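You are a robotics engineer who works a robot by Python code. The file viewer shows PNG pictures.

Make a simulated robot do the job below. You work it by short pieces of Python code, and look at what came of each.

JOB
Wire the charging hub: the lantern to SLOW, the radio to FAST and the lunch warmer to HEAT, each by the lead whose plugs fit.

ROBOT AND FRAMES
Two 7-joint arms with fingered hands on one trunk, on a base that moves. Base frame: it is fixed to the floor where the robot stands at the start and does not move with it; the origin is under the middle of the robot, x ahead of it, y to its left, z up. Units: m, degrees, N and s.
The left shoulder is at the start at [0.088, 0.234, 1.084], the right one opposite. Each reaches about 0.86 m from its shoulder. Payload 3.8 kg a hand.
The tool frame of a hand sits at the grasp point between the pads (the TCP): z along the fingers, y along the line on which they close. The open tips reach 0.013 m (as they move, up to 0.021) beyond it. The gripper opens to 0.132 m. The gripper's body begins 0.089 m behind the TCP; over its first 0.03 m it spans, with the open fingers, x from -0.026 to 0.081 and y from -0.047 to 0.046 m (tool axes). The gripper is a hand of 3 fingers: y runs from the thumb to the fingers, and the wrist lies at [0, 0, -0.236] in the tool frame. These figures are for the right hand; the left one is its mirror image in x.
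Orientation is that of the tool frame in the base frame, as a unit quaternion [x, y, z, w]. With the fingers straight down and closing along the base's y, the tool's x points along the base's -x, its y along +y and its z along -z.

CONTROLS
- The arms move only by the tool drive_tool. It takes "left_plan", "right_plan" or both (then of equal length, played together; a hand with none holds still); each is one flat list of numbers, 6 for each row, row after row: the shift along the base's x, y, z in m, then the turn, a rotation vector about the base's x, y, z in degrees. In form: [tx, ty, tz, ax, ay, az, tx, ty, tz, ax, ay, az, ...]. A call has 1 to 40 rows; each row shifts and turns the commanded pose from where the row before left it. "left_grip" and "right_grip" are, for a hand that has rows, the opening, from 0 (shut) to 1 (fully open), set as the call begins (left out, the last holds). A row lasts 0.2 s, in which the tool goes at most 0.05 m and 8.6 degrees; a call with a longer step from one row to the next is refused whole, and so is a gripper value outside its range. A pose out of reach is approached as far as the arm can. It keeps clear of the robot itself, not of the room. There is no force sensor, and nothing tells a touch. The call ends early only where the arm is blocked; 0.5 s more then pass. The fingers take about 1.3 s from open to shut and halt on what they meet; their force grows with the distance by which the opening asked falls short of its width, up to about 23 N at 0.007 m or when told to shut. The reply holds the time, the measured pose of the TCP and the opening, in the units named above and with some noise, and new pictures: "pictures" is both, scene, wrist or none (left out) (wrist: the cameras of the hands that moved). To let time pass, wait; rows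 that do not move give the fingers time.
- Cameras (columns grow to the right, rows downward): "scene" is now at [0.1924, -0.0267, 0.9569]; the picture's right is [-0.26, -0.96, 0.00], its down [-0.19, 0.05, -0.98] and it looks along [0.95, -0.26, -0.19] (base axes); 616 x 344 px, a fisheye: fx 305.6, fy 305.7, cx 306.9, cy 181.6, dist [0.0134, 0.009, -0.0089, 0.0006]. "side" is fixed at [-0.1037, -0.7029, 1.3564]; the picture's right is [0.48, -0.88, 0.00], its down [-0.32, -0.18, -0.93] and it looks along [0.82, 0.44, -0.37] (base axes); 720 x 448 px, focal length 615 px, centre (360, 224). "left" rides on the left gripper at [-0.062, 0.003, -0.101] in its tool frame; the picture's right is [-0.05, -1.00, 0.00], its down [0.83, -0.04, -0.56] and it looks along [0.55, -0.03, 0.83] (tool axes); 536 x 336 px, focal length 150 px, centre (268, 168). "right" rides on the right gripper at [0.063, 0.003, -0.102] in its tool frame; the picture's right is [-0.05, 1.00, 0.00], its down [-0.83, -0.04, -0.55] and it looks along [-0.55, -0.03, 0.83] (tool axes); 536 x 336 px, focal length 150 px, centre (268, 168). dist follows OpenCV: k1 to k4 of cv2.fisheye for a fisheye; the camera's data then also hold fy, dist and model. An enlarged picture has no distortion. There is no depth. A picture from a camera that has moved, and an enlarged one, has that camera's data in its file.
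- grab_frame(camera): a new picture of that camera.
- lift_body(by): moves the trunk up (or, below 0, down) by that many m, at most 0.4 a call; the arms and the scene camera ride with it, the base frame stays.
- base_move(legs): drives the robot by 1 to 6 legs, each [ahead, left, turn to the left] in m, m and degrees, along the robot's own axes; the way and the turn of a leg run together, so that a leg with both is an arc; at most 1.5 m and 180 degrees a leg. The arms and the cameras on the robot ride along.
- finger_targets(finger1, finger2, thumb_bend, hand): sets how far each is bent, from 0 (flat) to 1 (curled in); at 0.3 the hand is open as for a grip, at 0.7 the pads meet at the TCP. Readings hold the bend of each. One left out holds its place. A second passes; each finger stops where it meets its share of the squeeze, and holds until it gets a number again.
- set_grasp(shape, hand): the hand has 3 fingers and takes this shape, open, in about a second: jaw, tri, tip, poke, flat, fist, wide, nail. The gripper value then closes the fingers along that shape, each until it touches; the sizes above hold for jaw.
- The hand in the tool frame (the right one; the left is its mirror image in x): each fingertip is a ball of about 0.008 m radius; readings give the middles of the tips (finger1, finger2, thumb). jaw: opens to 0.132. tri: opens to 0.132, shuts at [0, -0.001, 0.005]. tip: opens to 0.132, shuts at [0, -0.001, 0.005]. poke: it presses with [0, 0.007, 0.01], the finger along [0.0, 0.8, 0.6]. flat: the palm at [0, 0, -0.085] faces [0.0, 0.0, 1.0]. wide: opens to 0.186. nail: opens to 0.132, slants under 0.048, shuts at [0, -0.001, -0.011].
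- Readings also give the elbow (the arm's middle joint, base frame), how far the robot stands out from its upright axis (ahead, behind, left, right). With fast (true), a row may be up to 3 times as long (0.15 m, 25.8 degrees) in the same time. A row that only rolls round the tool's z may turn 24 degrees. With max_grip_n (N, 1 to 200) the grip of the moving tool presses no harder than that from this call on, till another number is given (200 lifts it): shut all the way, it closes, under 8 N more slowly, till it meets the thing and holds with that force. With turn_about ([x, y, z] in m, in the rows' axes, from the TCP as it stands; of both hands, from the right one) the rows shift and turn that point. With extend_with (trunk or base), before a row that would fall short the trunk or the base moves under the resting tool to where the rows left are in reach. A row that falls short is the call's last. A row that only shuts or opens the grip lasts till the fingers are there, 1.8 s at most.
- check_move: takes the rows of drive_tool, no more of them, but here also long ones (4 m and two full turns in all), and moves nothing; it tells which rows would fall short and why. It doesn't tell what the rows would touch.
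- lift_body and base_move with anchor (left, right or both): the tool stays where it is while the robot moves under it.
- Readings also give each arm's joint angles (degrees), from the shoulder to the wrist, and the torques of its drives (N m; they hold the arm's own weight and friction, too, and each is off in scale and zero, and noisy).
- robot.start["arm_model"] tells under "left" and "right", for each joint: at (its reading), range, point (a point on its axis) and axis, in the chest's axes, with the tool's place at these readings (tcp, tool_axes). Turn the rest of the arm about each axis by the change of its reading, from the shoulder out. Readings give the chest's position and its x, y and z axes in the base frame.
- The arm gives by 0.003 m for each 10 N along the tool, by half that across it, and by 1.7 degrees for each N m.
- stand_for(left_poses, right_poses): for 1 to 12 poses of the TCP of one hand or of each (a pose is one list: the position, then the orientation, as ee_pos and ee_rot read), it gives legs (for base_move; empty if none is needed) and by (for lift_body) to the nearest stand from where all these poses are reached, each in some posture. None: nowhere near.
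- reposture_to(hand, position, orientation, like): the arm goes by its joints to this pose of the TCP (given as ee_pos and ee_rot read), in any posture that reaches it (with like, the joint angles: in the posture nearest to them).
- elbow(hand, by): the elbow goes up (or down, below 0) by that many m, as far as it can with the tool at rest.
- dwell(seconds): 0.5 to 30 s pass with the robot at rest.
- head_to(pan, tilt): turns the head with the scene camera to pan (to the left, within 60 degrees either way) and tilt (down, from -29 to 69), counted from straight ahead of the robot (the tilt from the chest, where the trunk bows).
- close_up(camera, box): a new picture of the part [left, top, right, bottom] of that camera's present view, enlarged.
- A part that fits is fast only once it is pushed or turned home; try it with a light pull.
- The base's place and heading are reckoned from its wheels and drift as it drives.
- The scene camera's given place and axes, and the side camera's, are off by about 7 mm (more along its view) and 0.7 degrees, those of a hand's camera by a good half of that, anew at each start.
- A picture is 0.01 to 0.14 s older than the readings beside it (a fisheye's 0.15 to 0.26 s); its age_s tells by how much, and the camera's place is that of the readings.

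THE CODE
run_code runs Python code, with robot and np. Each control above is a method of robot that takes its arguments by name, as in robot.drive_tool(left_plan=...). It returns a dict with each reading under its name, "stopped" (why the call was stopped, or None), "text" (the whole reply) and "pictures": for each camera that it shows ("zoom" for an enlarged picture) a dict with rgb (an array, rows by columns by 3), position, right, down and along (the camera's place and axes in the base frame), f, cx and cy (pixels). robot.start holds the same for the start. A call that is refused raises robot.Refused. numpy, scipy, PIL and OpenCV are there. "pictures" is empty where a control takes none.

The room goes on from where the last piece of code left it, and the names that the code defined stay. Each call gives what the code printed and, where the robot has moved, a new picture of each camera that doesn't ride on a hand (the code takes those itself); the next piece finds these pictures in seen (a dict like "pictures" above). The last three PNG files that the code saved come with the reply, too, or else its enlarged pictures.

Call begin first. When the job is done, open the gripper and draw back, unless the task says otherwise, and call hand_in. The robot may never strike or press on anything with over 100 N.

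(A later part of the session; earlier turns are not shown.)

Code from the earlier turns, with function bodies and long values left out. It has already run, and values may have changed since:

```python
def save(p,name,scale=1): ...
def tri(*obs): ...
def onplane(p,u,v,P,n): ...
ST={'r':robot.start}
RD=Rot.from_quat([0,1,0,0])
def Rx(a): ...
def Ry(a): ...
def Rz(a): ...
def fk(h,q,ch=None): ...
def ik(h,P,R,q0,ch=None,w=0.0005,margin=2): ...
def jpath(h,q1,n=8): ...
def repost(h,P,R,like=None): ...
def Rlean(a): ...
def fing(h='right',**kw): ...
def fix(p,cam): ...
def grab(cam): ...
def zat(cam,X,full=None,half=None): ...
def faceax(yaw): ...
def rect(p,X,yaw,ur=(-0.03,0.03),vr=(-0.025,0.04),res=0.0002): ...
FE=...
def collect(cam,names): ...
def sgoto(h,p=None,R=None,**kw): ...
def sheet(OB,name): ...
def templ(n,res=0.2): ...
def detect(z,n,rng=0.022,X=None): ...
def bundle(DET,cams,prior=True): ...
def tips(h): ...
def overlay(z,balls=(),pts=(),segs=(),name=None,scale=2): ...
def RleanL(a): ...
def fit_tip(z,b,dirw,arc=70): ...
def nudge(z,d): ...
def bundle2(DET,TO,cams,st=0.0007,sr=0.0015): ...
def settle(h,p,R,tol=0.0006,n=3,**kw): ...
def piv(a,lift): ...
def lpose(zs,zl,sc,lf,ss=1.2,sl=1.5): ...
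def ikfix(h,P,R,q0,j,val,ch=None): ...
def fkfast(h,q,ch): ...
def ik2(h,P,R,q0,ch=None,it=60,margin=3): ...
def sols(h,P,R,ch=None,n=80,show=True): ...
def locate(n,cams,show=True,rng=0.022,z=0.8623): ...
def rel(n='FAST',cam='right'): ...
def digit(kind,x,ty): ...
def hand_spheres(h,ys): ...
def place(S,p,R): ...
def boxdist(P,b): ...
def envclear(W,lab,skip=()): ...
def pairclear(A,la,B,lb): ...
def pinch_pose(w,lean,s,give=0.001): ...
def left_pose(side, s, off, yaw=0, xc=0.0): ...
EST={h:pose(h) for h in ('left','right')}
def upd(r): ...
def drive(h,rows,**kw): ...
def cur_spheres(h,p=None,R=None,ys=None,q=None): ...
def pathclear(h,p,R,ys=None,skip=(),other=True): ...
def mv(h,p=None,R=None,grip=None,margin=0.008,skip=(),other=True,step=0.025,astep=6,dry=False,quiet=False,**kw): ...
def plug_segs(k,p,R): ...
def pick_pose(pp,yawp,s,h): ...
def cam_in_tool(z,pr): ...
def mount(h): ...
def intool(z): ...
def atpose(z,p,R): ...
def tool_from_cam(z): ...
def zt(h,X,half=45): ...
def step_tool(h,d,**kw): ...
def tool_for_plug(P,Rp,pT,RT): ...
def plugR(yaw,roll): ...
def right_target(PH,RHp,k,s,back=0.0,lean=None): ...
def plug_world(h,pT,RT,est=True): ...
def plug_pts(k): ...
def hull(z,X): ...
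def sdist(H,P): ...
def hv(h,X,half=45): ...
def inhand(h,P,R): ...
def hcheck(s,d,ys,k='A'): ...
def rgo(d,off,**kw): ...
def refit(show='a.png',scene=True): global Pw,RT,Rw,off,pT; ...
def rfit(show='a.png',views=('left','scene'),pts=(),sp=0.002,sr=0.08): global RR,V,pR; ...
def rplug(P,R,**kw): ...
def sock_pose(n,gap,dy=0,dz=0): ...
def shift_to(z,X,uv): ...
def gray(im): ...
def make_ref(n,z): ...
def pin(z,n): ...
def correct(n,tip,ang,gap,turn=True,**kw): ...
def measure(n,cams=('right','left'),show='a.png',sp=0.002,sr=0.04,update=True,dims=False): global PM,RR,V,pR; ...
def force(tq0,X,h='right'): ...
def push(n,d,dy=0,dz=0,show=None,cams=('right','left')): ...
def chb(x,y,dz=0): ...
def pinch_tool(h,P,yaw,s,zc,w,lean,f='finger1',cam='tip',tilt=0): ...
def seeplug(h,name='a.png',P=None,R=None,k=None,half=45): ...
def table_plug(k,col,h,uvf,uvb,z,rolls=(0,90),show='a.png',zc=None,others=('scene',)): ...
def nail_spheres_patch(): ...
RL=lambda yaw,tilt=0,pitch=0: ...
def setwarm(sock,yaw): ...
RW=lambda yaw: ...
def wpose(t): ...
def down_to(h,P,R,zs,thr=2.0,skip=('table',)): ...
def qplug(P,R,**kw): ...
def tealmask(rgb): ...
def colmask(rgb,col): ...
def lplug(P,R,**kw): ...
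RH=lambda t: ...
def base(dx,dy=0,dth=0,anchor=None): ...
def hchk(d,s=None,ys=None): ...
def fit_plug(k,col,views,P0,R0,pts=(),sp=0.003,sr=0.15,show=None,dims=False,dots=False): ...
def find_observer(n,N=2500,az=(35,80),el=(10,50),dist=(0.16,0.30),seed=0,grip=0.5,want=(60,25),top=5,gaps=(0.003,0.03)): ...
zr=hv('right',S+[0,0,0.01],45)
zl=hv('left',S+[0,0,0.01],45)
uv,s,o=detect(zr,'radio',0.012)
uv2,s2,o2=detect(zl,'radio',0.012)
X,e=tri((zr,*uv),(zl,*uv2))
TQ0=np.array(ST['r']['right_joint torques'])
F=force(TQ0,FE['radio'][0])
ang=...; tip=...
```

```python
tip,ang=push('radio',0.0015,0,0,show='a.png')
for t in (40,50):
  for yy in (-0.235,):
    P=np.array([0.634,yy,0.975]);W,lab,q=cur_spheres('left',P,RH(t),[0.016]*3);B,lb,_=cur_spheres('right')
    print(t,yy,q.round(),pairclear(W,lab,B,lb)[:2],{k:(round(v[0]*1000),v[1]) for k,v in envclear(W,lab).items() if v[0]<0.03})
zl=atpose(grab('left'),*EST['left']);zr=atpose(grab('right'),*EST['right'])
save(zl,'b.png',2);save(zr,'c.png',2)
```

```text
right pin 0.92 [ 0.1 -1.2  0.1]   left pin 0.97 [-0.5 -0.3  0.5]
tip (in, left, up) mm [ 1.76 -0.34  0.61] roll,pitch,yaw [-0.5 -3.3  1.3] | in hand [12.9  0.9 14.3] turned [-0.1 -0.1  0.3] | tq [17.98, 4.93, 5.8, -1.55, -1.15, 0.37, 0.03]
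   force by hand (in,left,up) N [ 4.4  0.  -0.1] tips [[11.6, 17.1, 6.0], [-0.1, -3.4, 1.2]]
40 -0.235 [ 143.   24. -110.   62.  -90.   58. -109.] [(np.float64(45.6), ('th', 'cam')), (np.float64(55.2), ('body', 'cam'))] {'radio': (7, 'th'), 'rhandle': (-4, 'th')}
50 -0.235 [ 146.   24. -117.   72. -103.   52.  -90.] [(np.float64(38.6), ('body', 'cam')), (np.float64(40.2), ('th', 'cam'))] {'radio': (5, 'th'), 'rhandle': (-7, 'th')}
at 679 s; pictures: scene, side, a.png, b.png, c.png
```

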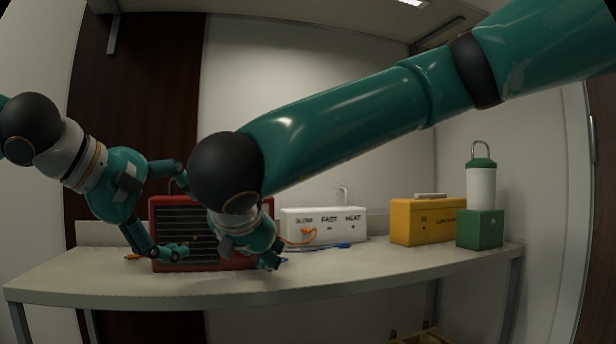

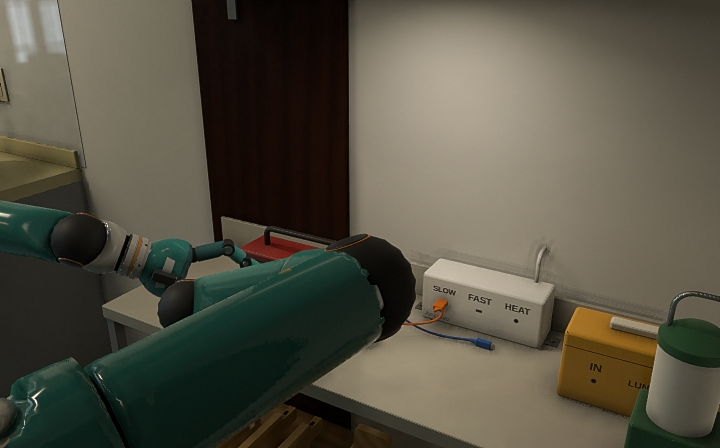

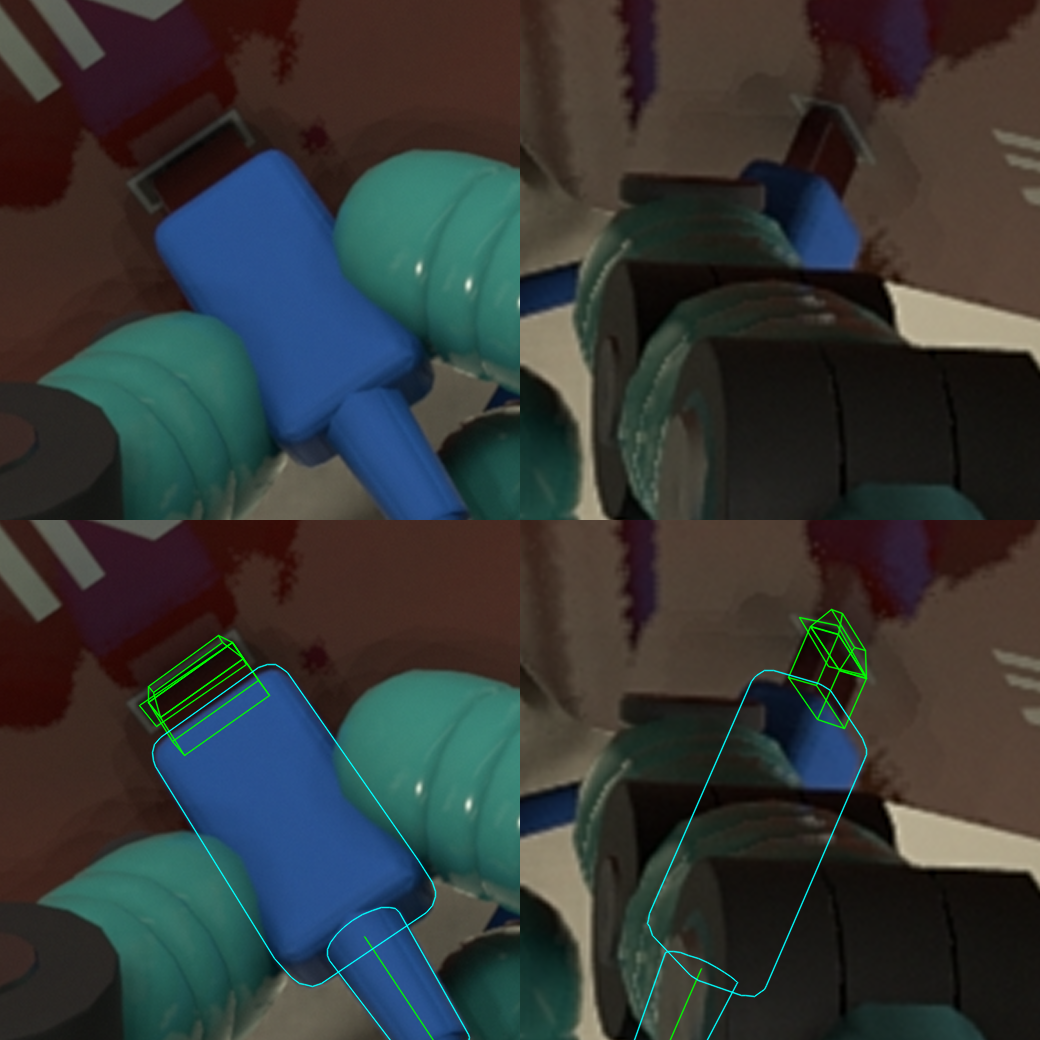

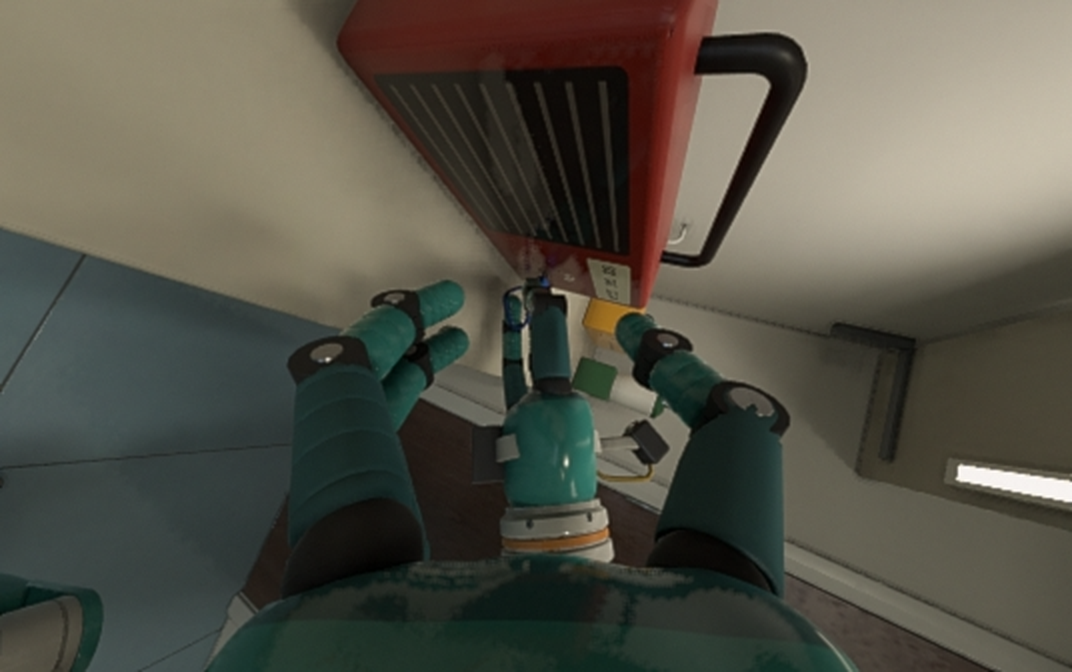

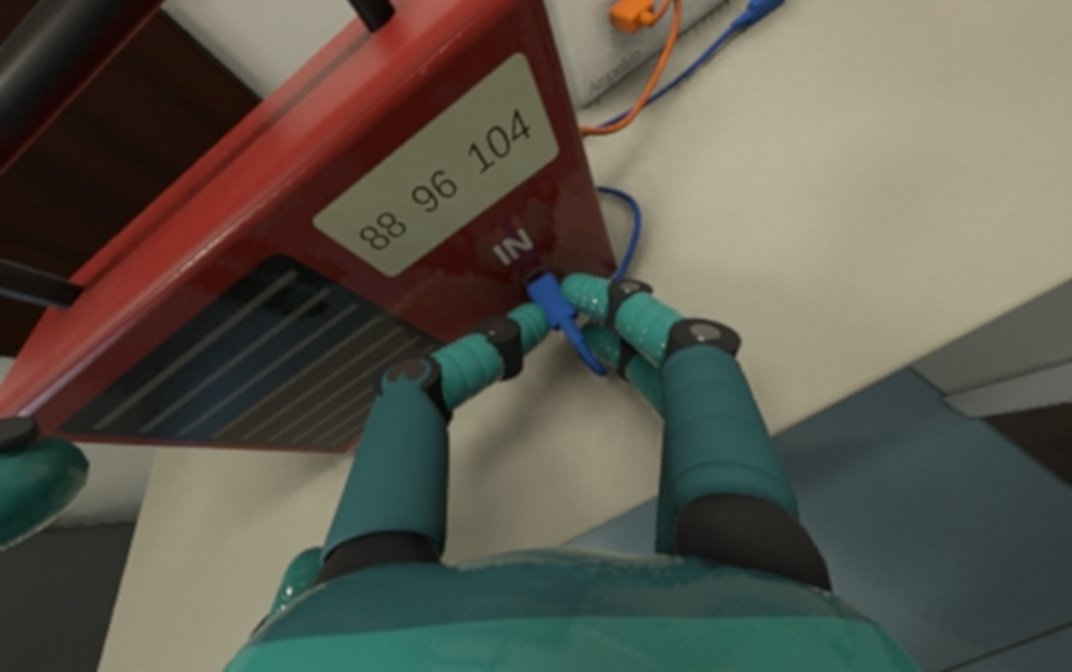

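```python
n_=Rz(-2).apply([1,0,0]);P0=FE['radio'][0]+0.0365*n_
for uv in [(790,60),(755,150),(712,245),(730,52),(680,258)]: print(uv,onplane(zl,uv[0]/2,uv[1]/2,P0,n_))
p,R=EST['left']
mv('left',[0.50,-0.14,1.02],Rz(-35)*Ry(-50)*Rz(-60)*RD,grip=0.3,step=0.015,astep=4)
PHd=np.array([0.6365,-0.232,0.9745]);R_=RH(38)
mv('left',PHd+R_.apply([0,0,-0.06]),R_,step=0.015,astep=4);upd(robot.dwell(seconds=0.5))
z=hv('left',PHd,90);e=Rz(-2).apply([0,1,0])
overlay(z,segs=[(PHd+0.08*e,PHd-0.045*e)],name='a.png',scale=1.5)
z2=zat('scene',PHd,half=50);overlay(z2,segs=[(PHd+0.08*e,PHd-0.045*e)],name='b.png',scale=1.2)
print(force(TQ0,FE['radio'][0]).round(1))
```

```text
(790, 60) [ 0.6396 -0.1453  0.9732]
(755, 150) [ 0.6384 -0.1802  0.9752]
(712, 245) [ 0.6357 -0.2562  0.976 ]
(730, 52) [ 0.6397 -0.1421  0.9552]
(680, 258) [ 0.6349 -0.28    0.9596]
left [ 0.4978 -0.141   1.0191] err [-2.2 -1.  -0.9] [-0.   0.1  0.1] open 0.0391 q [150, 65, -112, 119, -114, 37, -80] {}
left [ 0.5986 -0.231   1.0237] err [-1.  -0.3  1.9] [ 0.  -0.  -0.3] open 0.0391 q [148, 27, -109, 68, -85, 61, -109] {}
[ 2.5 -0.1  0. ]
at 697 s; pictures: scene, side, a.png, b.png
```

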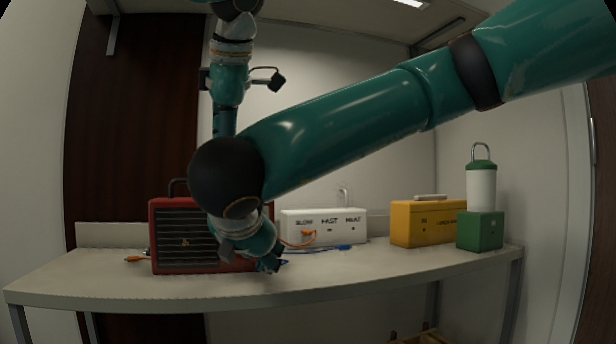

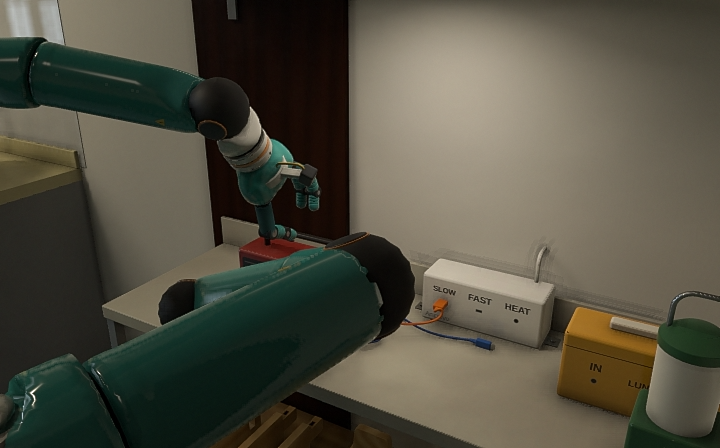

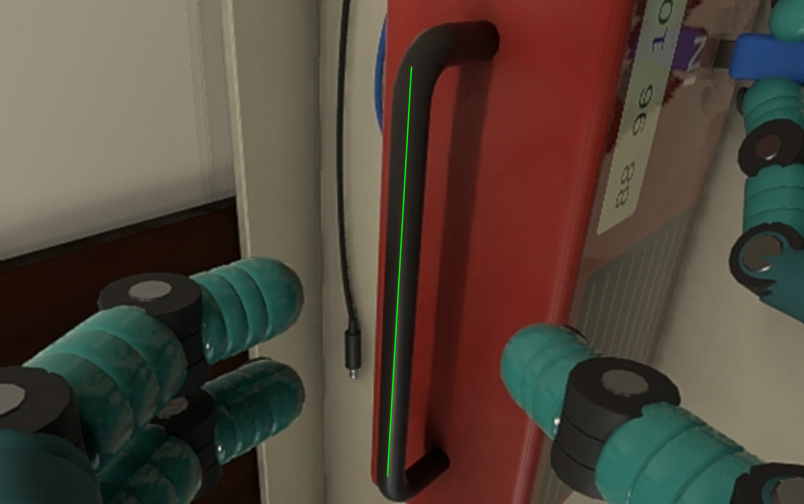

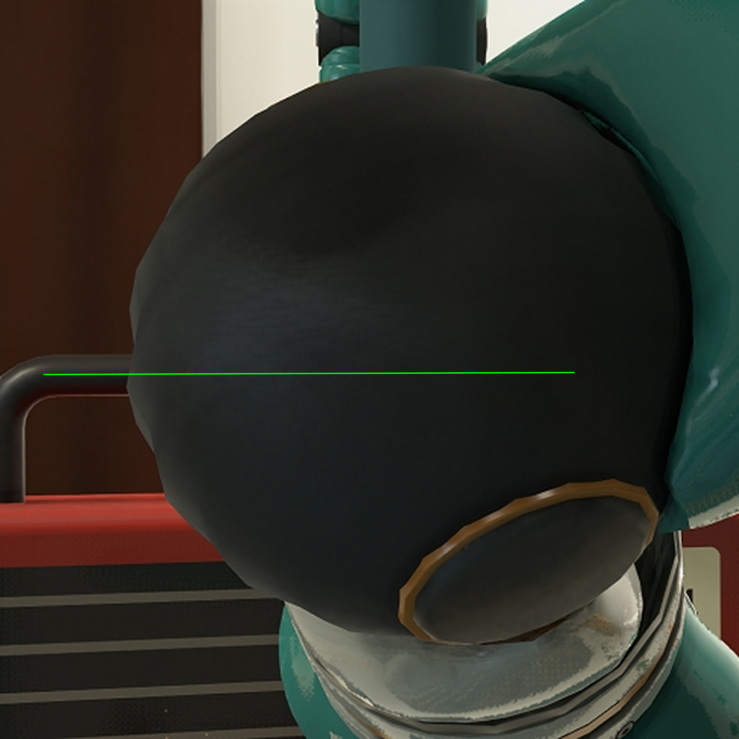

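```python
PHd=np.array([0.636,-0.243,0.9747]);R_=RH(36);Pt=PHd-R_.apply([0,0,0.003])
mv('left',Pt+R_.apply([0,0,-0.025]),R_,grip=0.17,step=0.012,margin=0.003)
mv('left',Pt,R_,step=0.006,margin=0.0,skip=('rhandle',));upd(robot.dwell(seconds=0.5))
save(hv('left',PHd,70),'b.png',1.3);TL0=np.array(ST['r']['left_joint torques'])
drive('left',[[0]*6]*3,left_grip=0.0,max_grip_n=15);r=upd(robot.dwell(seconds=0.5));print(r['left_opening'],r['left_fingertips'],force(TL0,PHd,'left').round(1))
for i in range(4):
    drive('left',[[0,0,-0.0012,0,0,0]]);r=upd(robot.dwell(seconds=0.5));F=force(TL0,PHd,'left');print('left F',F.round(1),'right F',force(TQ0,FE['radio'][0]).round(1))
    if F[2]<-8: break
tip,ang=measure('radio',cams=('right','left'),show='a.png',sr=0.02)
```

```text
left [ 0.6176 -0.2439  0.9945] err [-2.  -1.5 -2.9] [ 0.1 -0.   0.3] open 0.0242 q [144, 22, -108, 58, -83, 62, -114] {'radio': (23, 'th', 1.0), 'rhandle': (14, 'th', 1.0)}
left [ 0.6341 -0.2429  0.9793] err [-0.1  0.   2.2] [ 0.1 -0.1 -0.3] open 0.0222 q [141, 20, -108, 54, -84, 60, -116] {'radio': (6, 'th', 1.0)}
0.0057 [[-0.0113, 0.0105, 0.0057], [0.0115, 0.0093, 0.005], [-0.0004, -0.0119, 0.0043]] [-0.3 -0.1  1.7]
left F [-0.3 -0.1  0.7] right F [ 2.5 -0.  -0. ]
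left F [-0.5 -0.2 -3. ] right F [1.8 0.1 0. ]
left F [ 0.3 -0.4 -5.5] right F [ 1.8  0.1 -0. ]
left F [ 0.3 -0.6 -5.9] right F [1.6 0.1 0. ]
   right pin 0.92 [ 0.3 -1.4  0.3]   left pin 0.52 [ 0.6 -0.6 -0. ]
tip (in, left, up) mm [ 1.16 -0.47  1.21] roll,pitch,yaw [-0.2 -3.1  2.4] | in hand [13.   1.2 13.4] turned [0.3 0.2 1. ] | tq [17.76, 4.64, 5.71, -0.69, -0.86, 0.36, 0.04]
at 718 s; pictures: scene, side, b.png, a.png
```

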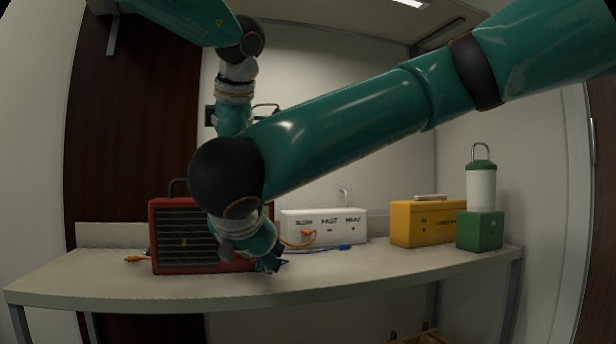

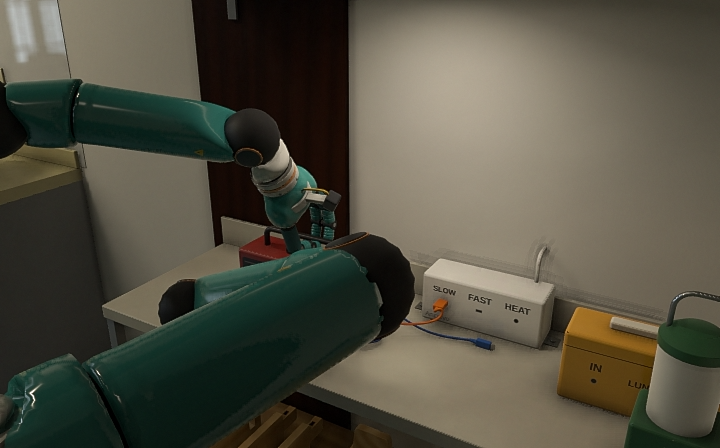

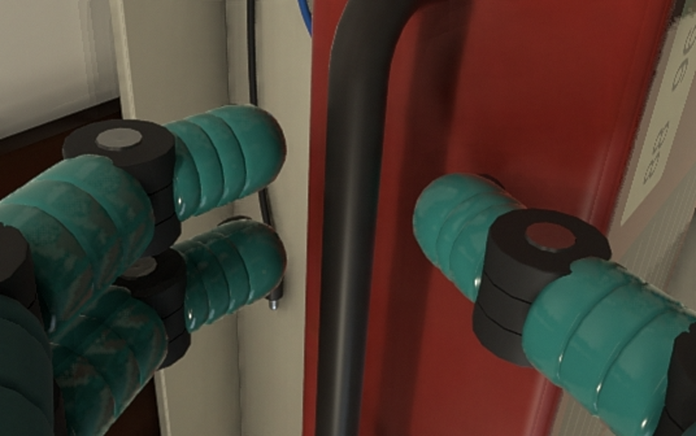

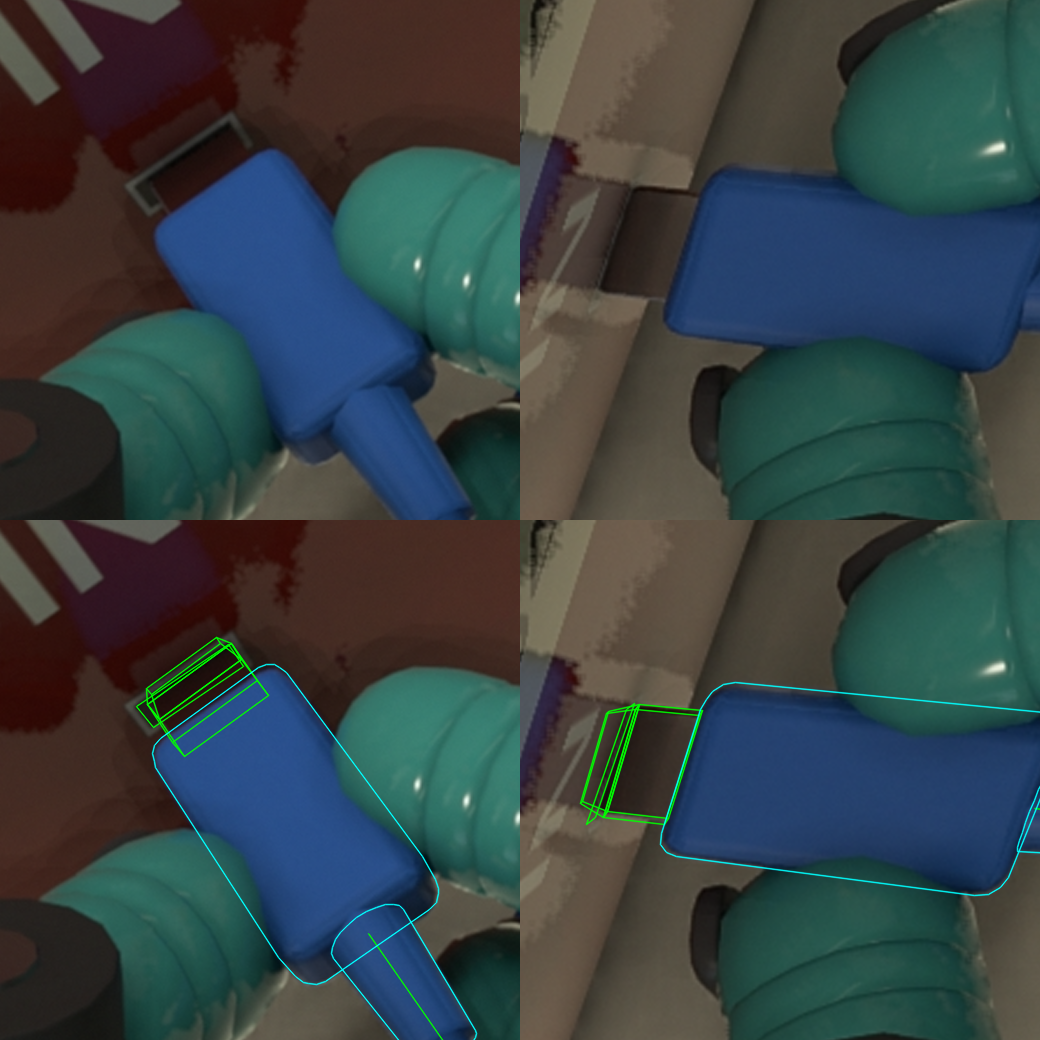

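```python
drive('left',[[0,0,-0.0015,0,0,0]])
def pushes(n,steps,fmax=14,left=True,X=None):
    for i,(d,dy,dz) in enumerate(steps):
        tip,ang=push(n,d,dy,dz,show='a.png' if i==len(steps)-1 else 'b.png');F=Rz(FE[n][1]).inv().apply(force(TQ0,FE[n][0]))
        if left: print('   left F',force(TL0,EST['left'][0],'left').round(1))
        if F[0]>fmax: break
    return tip,ang
tip,ang=pushes('radio',[(0.002,0.0006,-0.0003),(0.002,0.0004,0),(0.002,0.0003,0)],fmax=9)
```

```text
right pin 0.91 [-0.2 -1.4 -0.2]   left pin 0.52 [ 0.8 -0.5  0. ]
tip (in, left, up) mm [ 1.22 -0.35  0.77] roll,pitch,yaw [ 2.  -2.6  2.5] | in hand [13.1  1.7 12.5] turned [2.2 0.4 0.1] | tq [18.33, 4.43, 6.07, -1.49, -1.28, 0.22, 0.02]
   force by hand (in,left,up) N [4.6 0.7 0.1] tips [[11.9, 19.0, 5.9], [-0.1, -1.2, 0.5]]
   left F [-0.6 -0.4 -7.2]
   right pin 0.91 [-0.1 -1.2 -0.1]   left pin 0.49 [ 0.8 -0.5  0. ]
tip (in, left, up) mm [ 1.99 -0.22  0.69] roll,pitch,yaw [ 4.  -3.1  3.4] | in hand [12.9  2.4 12.2] turned [ 2.  -0.5  0.9] | tq [18.87, 4.55, 6.38, -2.09, -1.62, 0.03, 0.0]
   force by hand (in,left,up) N [ 7.2  1.4 -0.1] tips [[12.8, 19.2, 6.4], [0.2, -0.9, 0.3]]
   left F [-0.8 -0.3 -6.7]
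   right pin 0.9 [-0.5 -1.  -0.5]   left pin 0.48 [ 0.8 -0.4  0. ]
tip (in, left, up) mm [ 2.28 -0.17  0.69] roll,pitch,yaw [ 4.6 -4.   3.5] | in hand [13.1  2.9 11.6] turned [ 0.6 -1.   0.1] | tq [19.13, 5.12, 6.42, -2.46, -1.77, -0.02, -0.01]
   force by hand (in,left,up) N [ 8.7  1.5 -0.3] tips [[12.8, 19.2, 6.4], [0.2, -0.9, 0.3]]
   left F [-1.3 -0.3 -6.7]
at 726 s; pictures: scene, side, b.png, a.png
```

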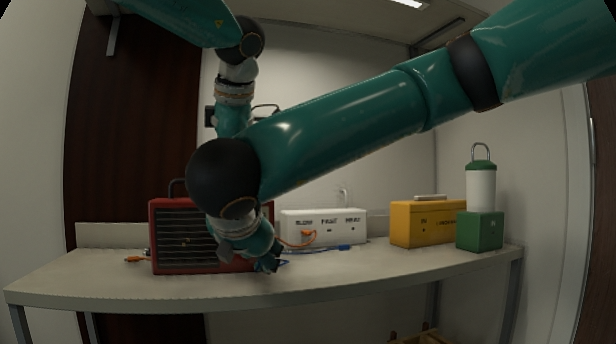

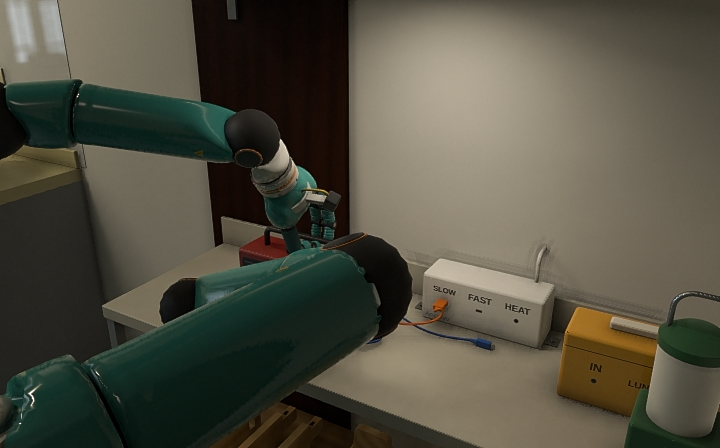

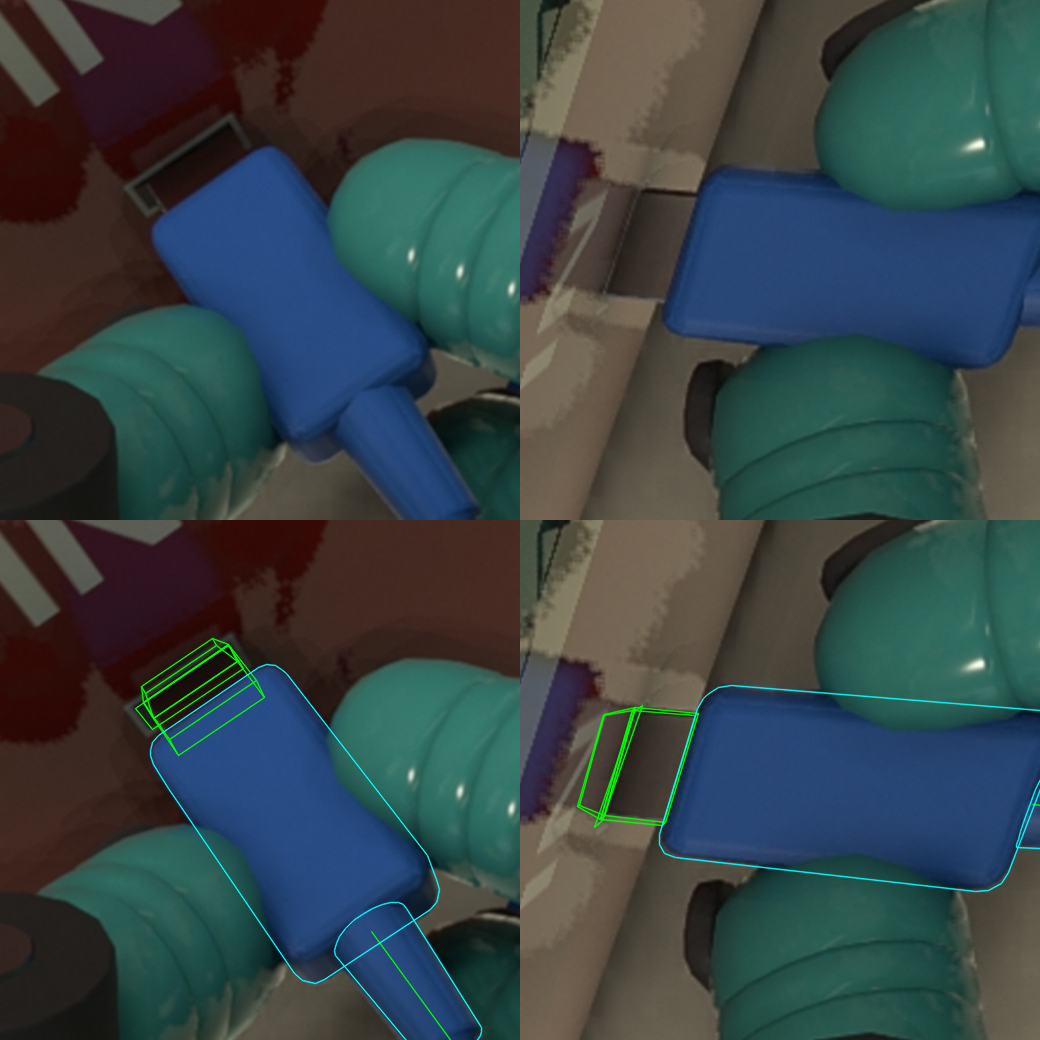

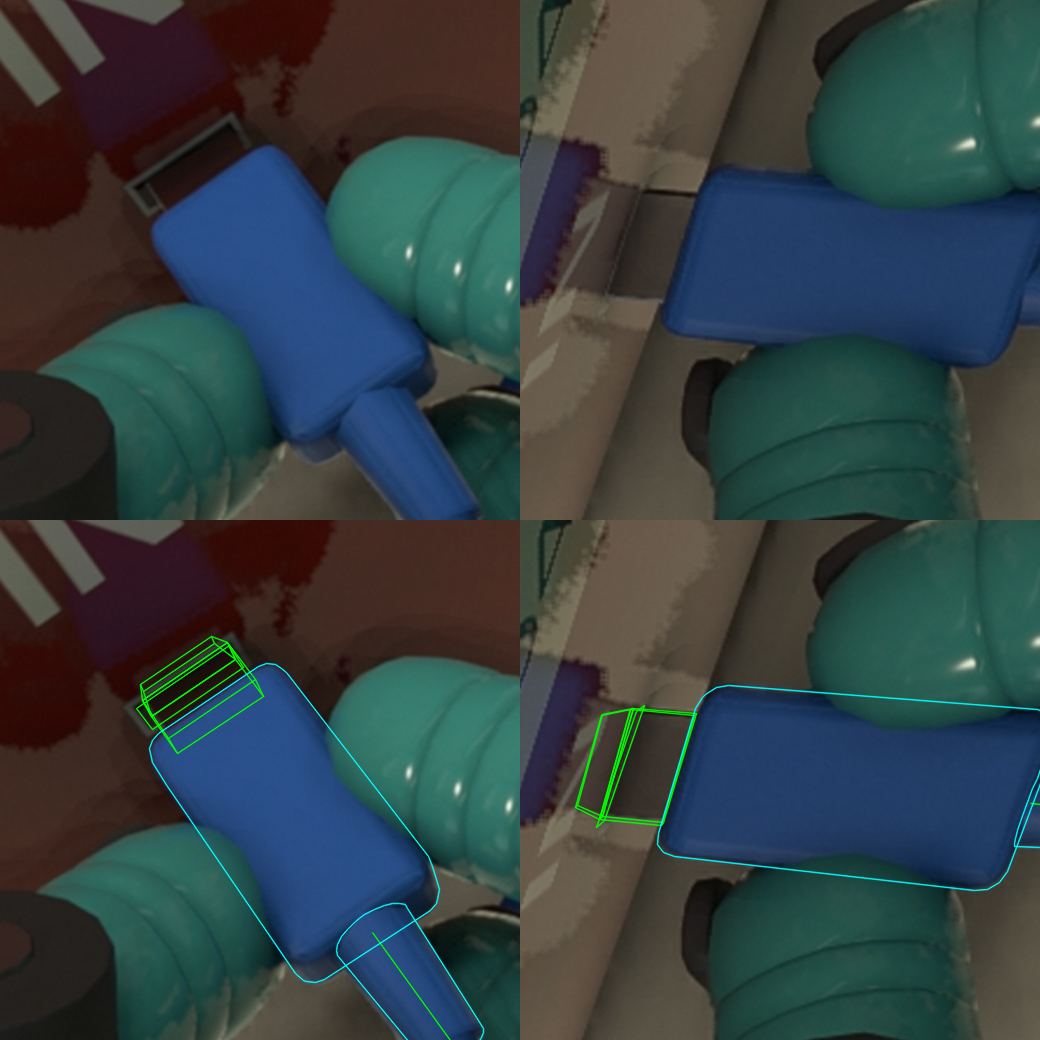

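```python
tip,ang=pushes('radio',[(0.0015,0.0009,0.0004),(0.002,0.0004,0.0002)],fmax=13)
```

```text
right pin 0.9 [-0.3 -1.  -0.3]   left pin 0.46 [ 0.6 -0.4  0. ]
tip (in, left, up) mm [ 2.42 -0.18  0.93] roll,pitch,yaw [ 5.1 -4.   3.1] | in hand [13.   3.8 10.8] turned [ 0.5 -0.  -0.3] | tq [19.84, 5.01, 6.69, -2.8, -2.02, -0.06, -0.02]
   force by hand (in,left,up) N [9.9 1.8 0.1] tips [[11.6, 20.0, 6.1], [-0.6, 0.9, -0.9]]
   left F [-1.  -0.4 -6.9]
   right pin 0.91 [-0.2 -0.8 -0.2]   left pin 0.38 [ 0.6 -0.4  0. ]
tip (in, left, up) mm [ 3.14 -0.03  0.87] roll,pitch,yaw [ 5.3 -4.2  2.2] | in hand [12.8  5.  10.3] turned [ 0.2 -0.2 -0.8] | tq [20.17, 4.79, 6.92, -2.89, -2.16, -0.29, -0.03]
   force by hand (in,left,up) N [10.8  2.5 -0.1] tips [[11.6, 20.0, 6.1], [0.2, 1.4, -0.8]]
   left F [-1.5 -0.5 -6.1]
at 736 s; pictures: scene, side, b.png, a.png
```

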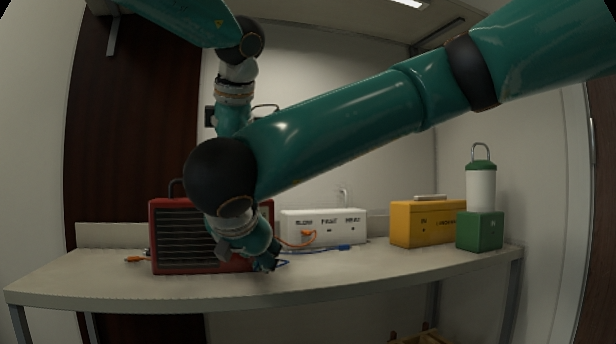

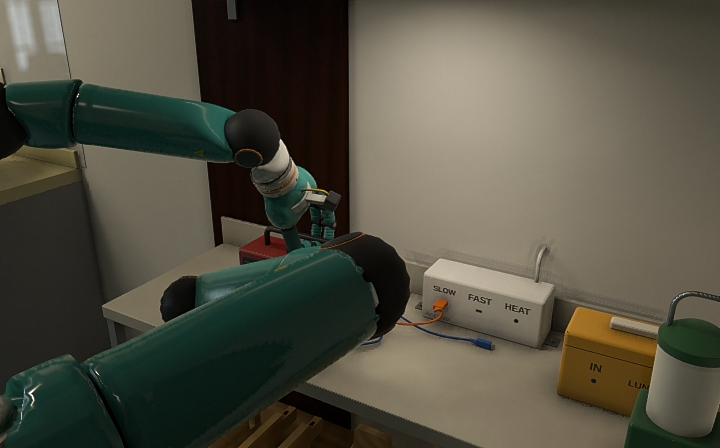

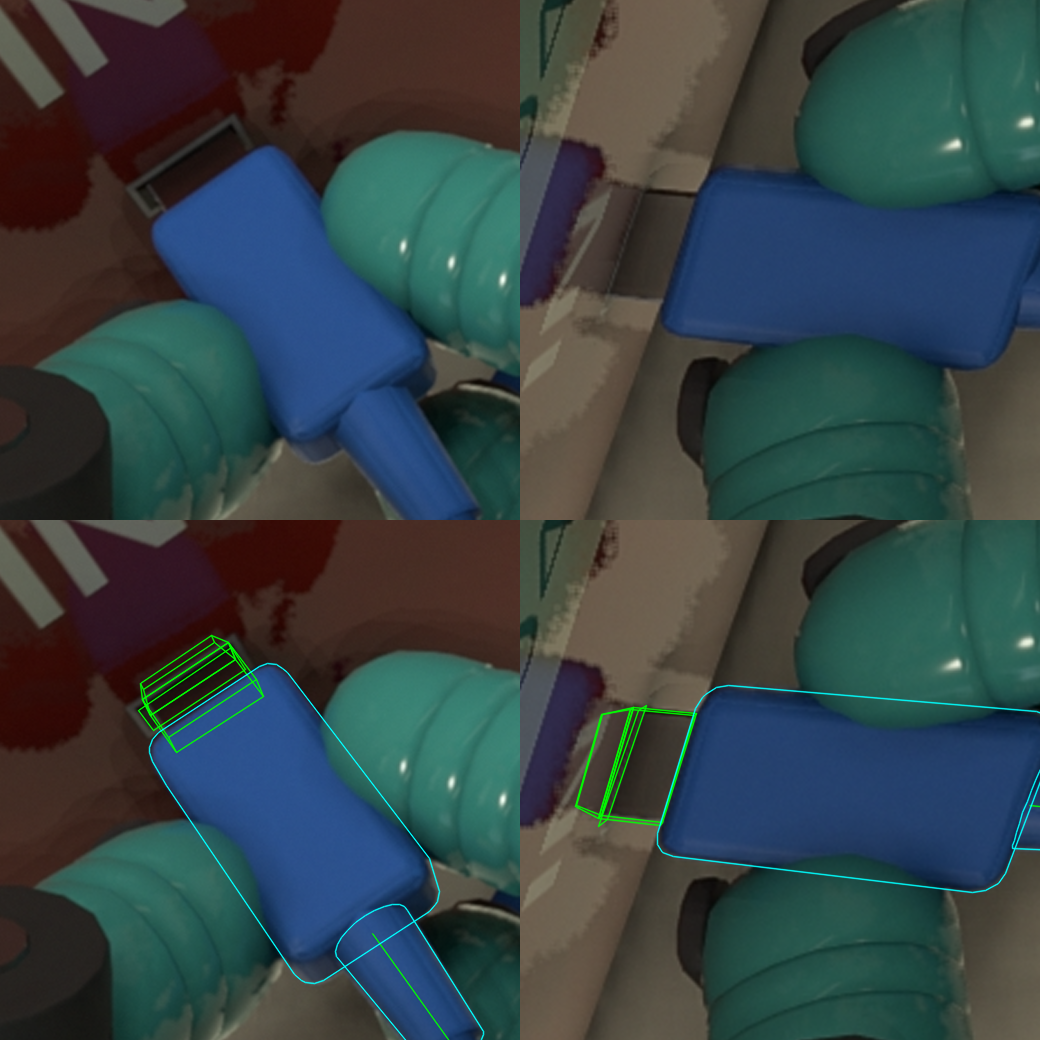

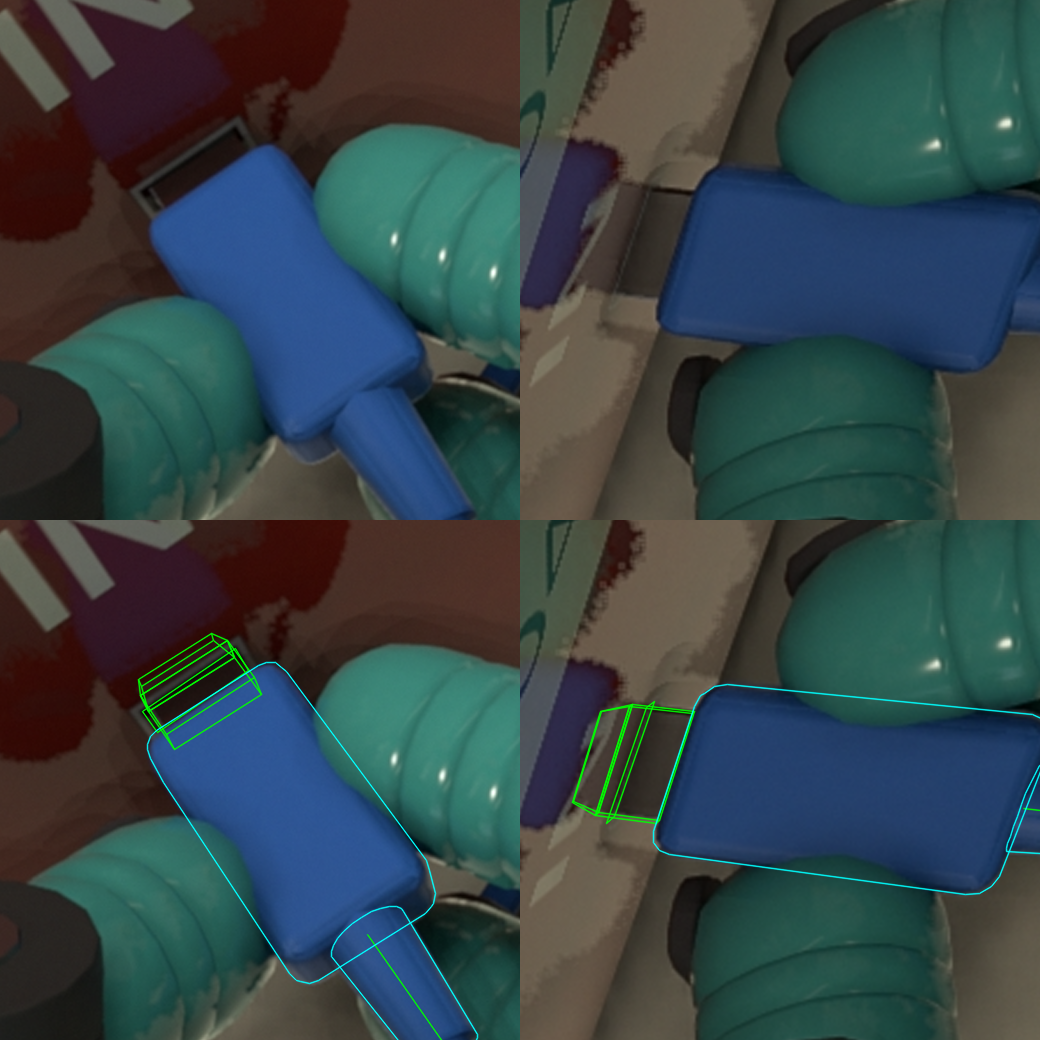

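```python
tip,ang=pushes('radio',[(0.0015,0.0001,0.0001),(0.0015,0,0)],fmax=14)
```

```text
right pin 0.92 [ 0.3 -0.6  0.3]   left pin 0.27 [ 0.3 -0.6 -0.1]
tip (in, left, up) mm [ 4.05 -0.02  1.6 ] roll,pitch,yaw [ 5.7 -4.4  2.9] | in hand [12.8  5.4  9.6] turned [ 0.5 -0.2  0.7] | tq [19.97, 5.27, 6.78, -3.03, -2.13, -0.21, -0.02]
   force by hand (in,left,up) N [11.1  2.1 -0.3] tips [[12.4, 21.3, 6.0], [0.2, 1.4, -0.8]]
   left F [-1.  -0.6 -6.6]
   right pin 0.91 [-0.3 -1.  -0.3]   left pin 0.3 [ 0.1 -0.5 -0.1]
tip (in, left, up) mm [4.29 0.02 1.73] roll,pitch,yaw [ 6.4 -4.7  4.2] | in hand [12.7  5.3  9.2] turned [ 0.8 -0.2  1.3] | tq [19.56, 5.89, 6.39, -3.49, -2.05, 0.05, -0.01]
   force by hand (in,left,up) N [11.7  0.9 -0.5] tips [[12.4, 21.3, 6.0], [0.4, 0.5, -2.4]]
   left F [-2.3  0.1 -6.4]
at 743 s; pictures: scene, side, b.png, a.png
```

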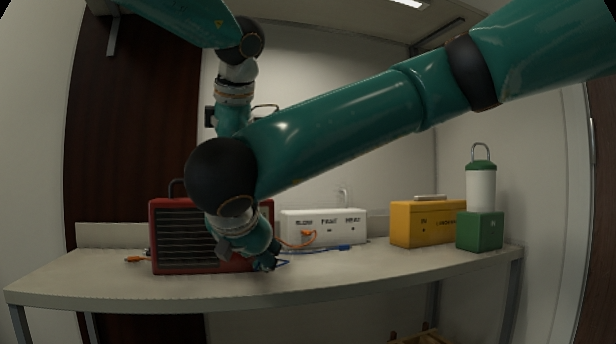

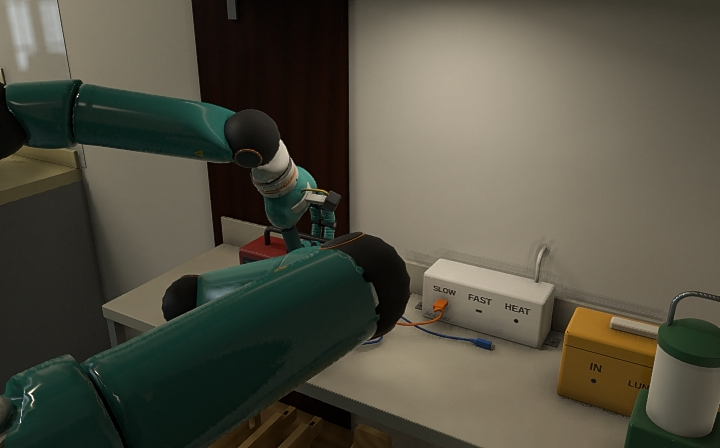

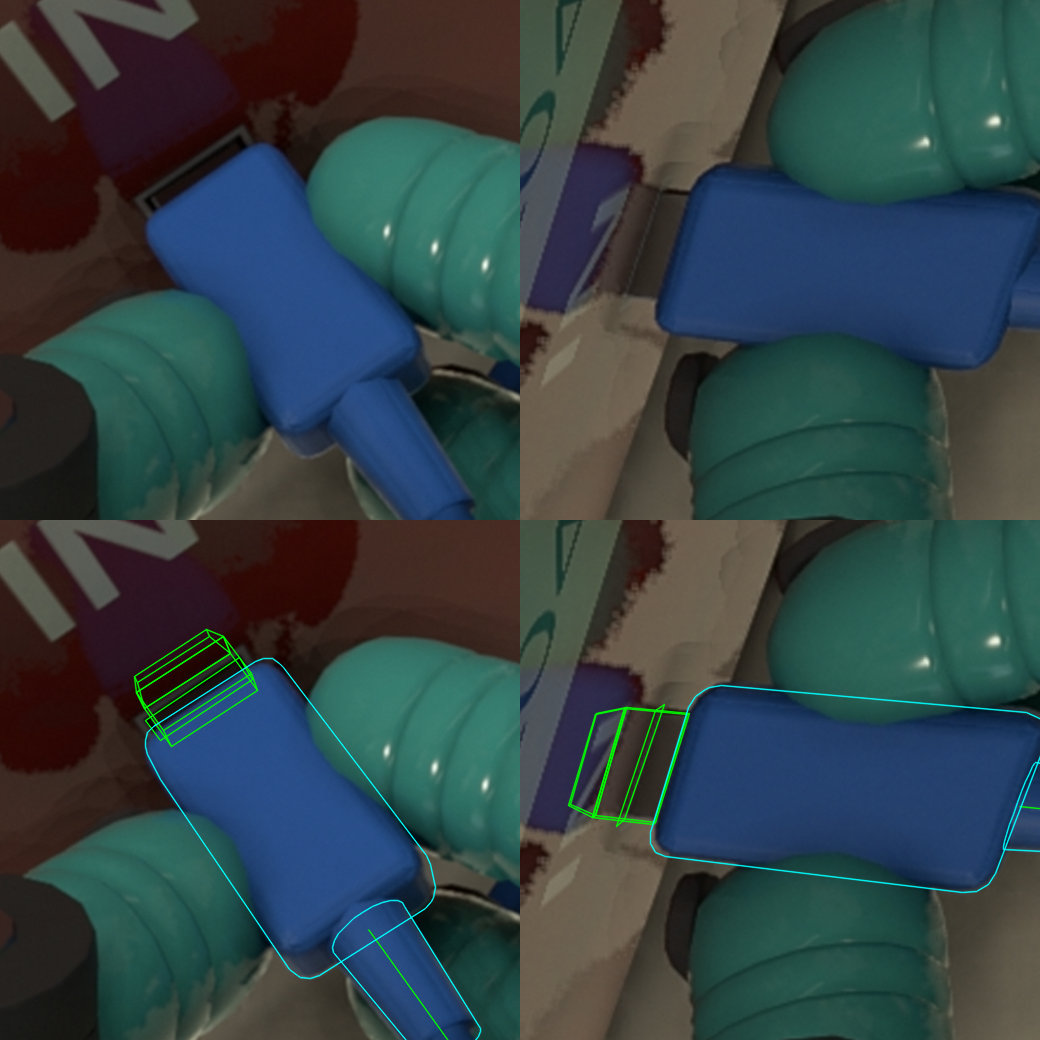

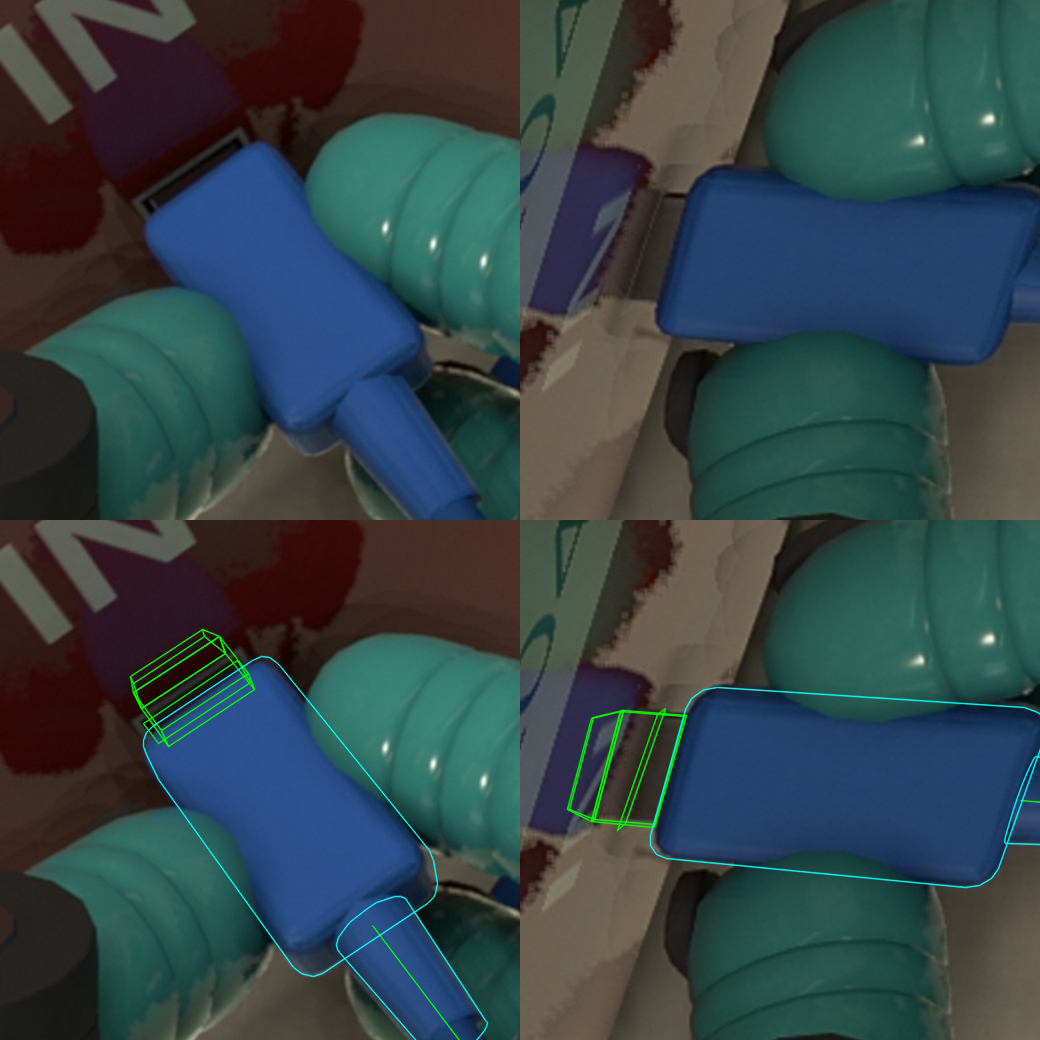

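```python
for i in range(4):
    drive('left',[[0,0,-0.0015,0,0,0]]);r=upd(robot.dwell(seconds=0.5));F=force(TL0,EST['left'][0],'left');print('left F',F.round(1),r['left_opening'],'right F',force(TQ0,FE['radio'][0]).round(1))
    if F[2]<-13: break
tip,ang=pushes('radio',[(0.0015,0.0004,0.0),(0.0015,0.0002,0)],fmax=15)
```

```text
left F [-2.4 -0.2 -8.6] 0.0071 right F [11.4  0.6 -0.6]
left F [-1.9 -0.3 -9.3] 0.0075 right F [11.1  0.7 -0.4]
left F [-4.9  0.   1.9] 0.0001 right F [ 9.3  1.  -0.6]
left F [-4.4  0.6 -0.1] 0.0001 right F [ 9.   0.9 -0.7]
   right pin 0.87 [-0.7 -1.1 -0.7]   left pin 0.27 [-0.4 -7.3 -1.7]
tip (in, left, up) mm [ 8.55  0.48 -2.05] roll,pitch,yaw [ 5.7 -7.7  5.6] | in hand [10.9  5.3 13. ] turned [-0.8 -2.9  1.6] | tq [19.25, 4.54, 6.52, -2.66, -1.87, -0.4, 0.01]
   force by hand (in,left,up) N [10.5  2.6 -1.3] tips [[12.4, 21.3, 6.0], [0.4, 0.5, -2.4]]
   left F [-5.4 -0.6  0.6]
   right pin 0.85 [-1.1 -0.9 -1. ]   left pin 0.23 [-1.  -7.6 -1.9]
tip (in, left, up) mm [ 9.63  0.51 -2.24] roll,pitch,yaw [ 5.3 -9.2  5.6] | in hand [11.   5.4 12.8] turned [-0.4 -1.5  0.1] | tq [19.62, 5.04, 6.67, -2.71, -1.96, -0.33, -0.02]
   force by hand (in,left,up) N [10.5  2.5 -0.8] tips [[12.4, 21.3, 6.0], [0.4, 0.5, -2.4]]
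   left F [-4.7 -0.7 -0.1]
at 751 s; pictures: scene, side, b.png, a.png
```

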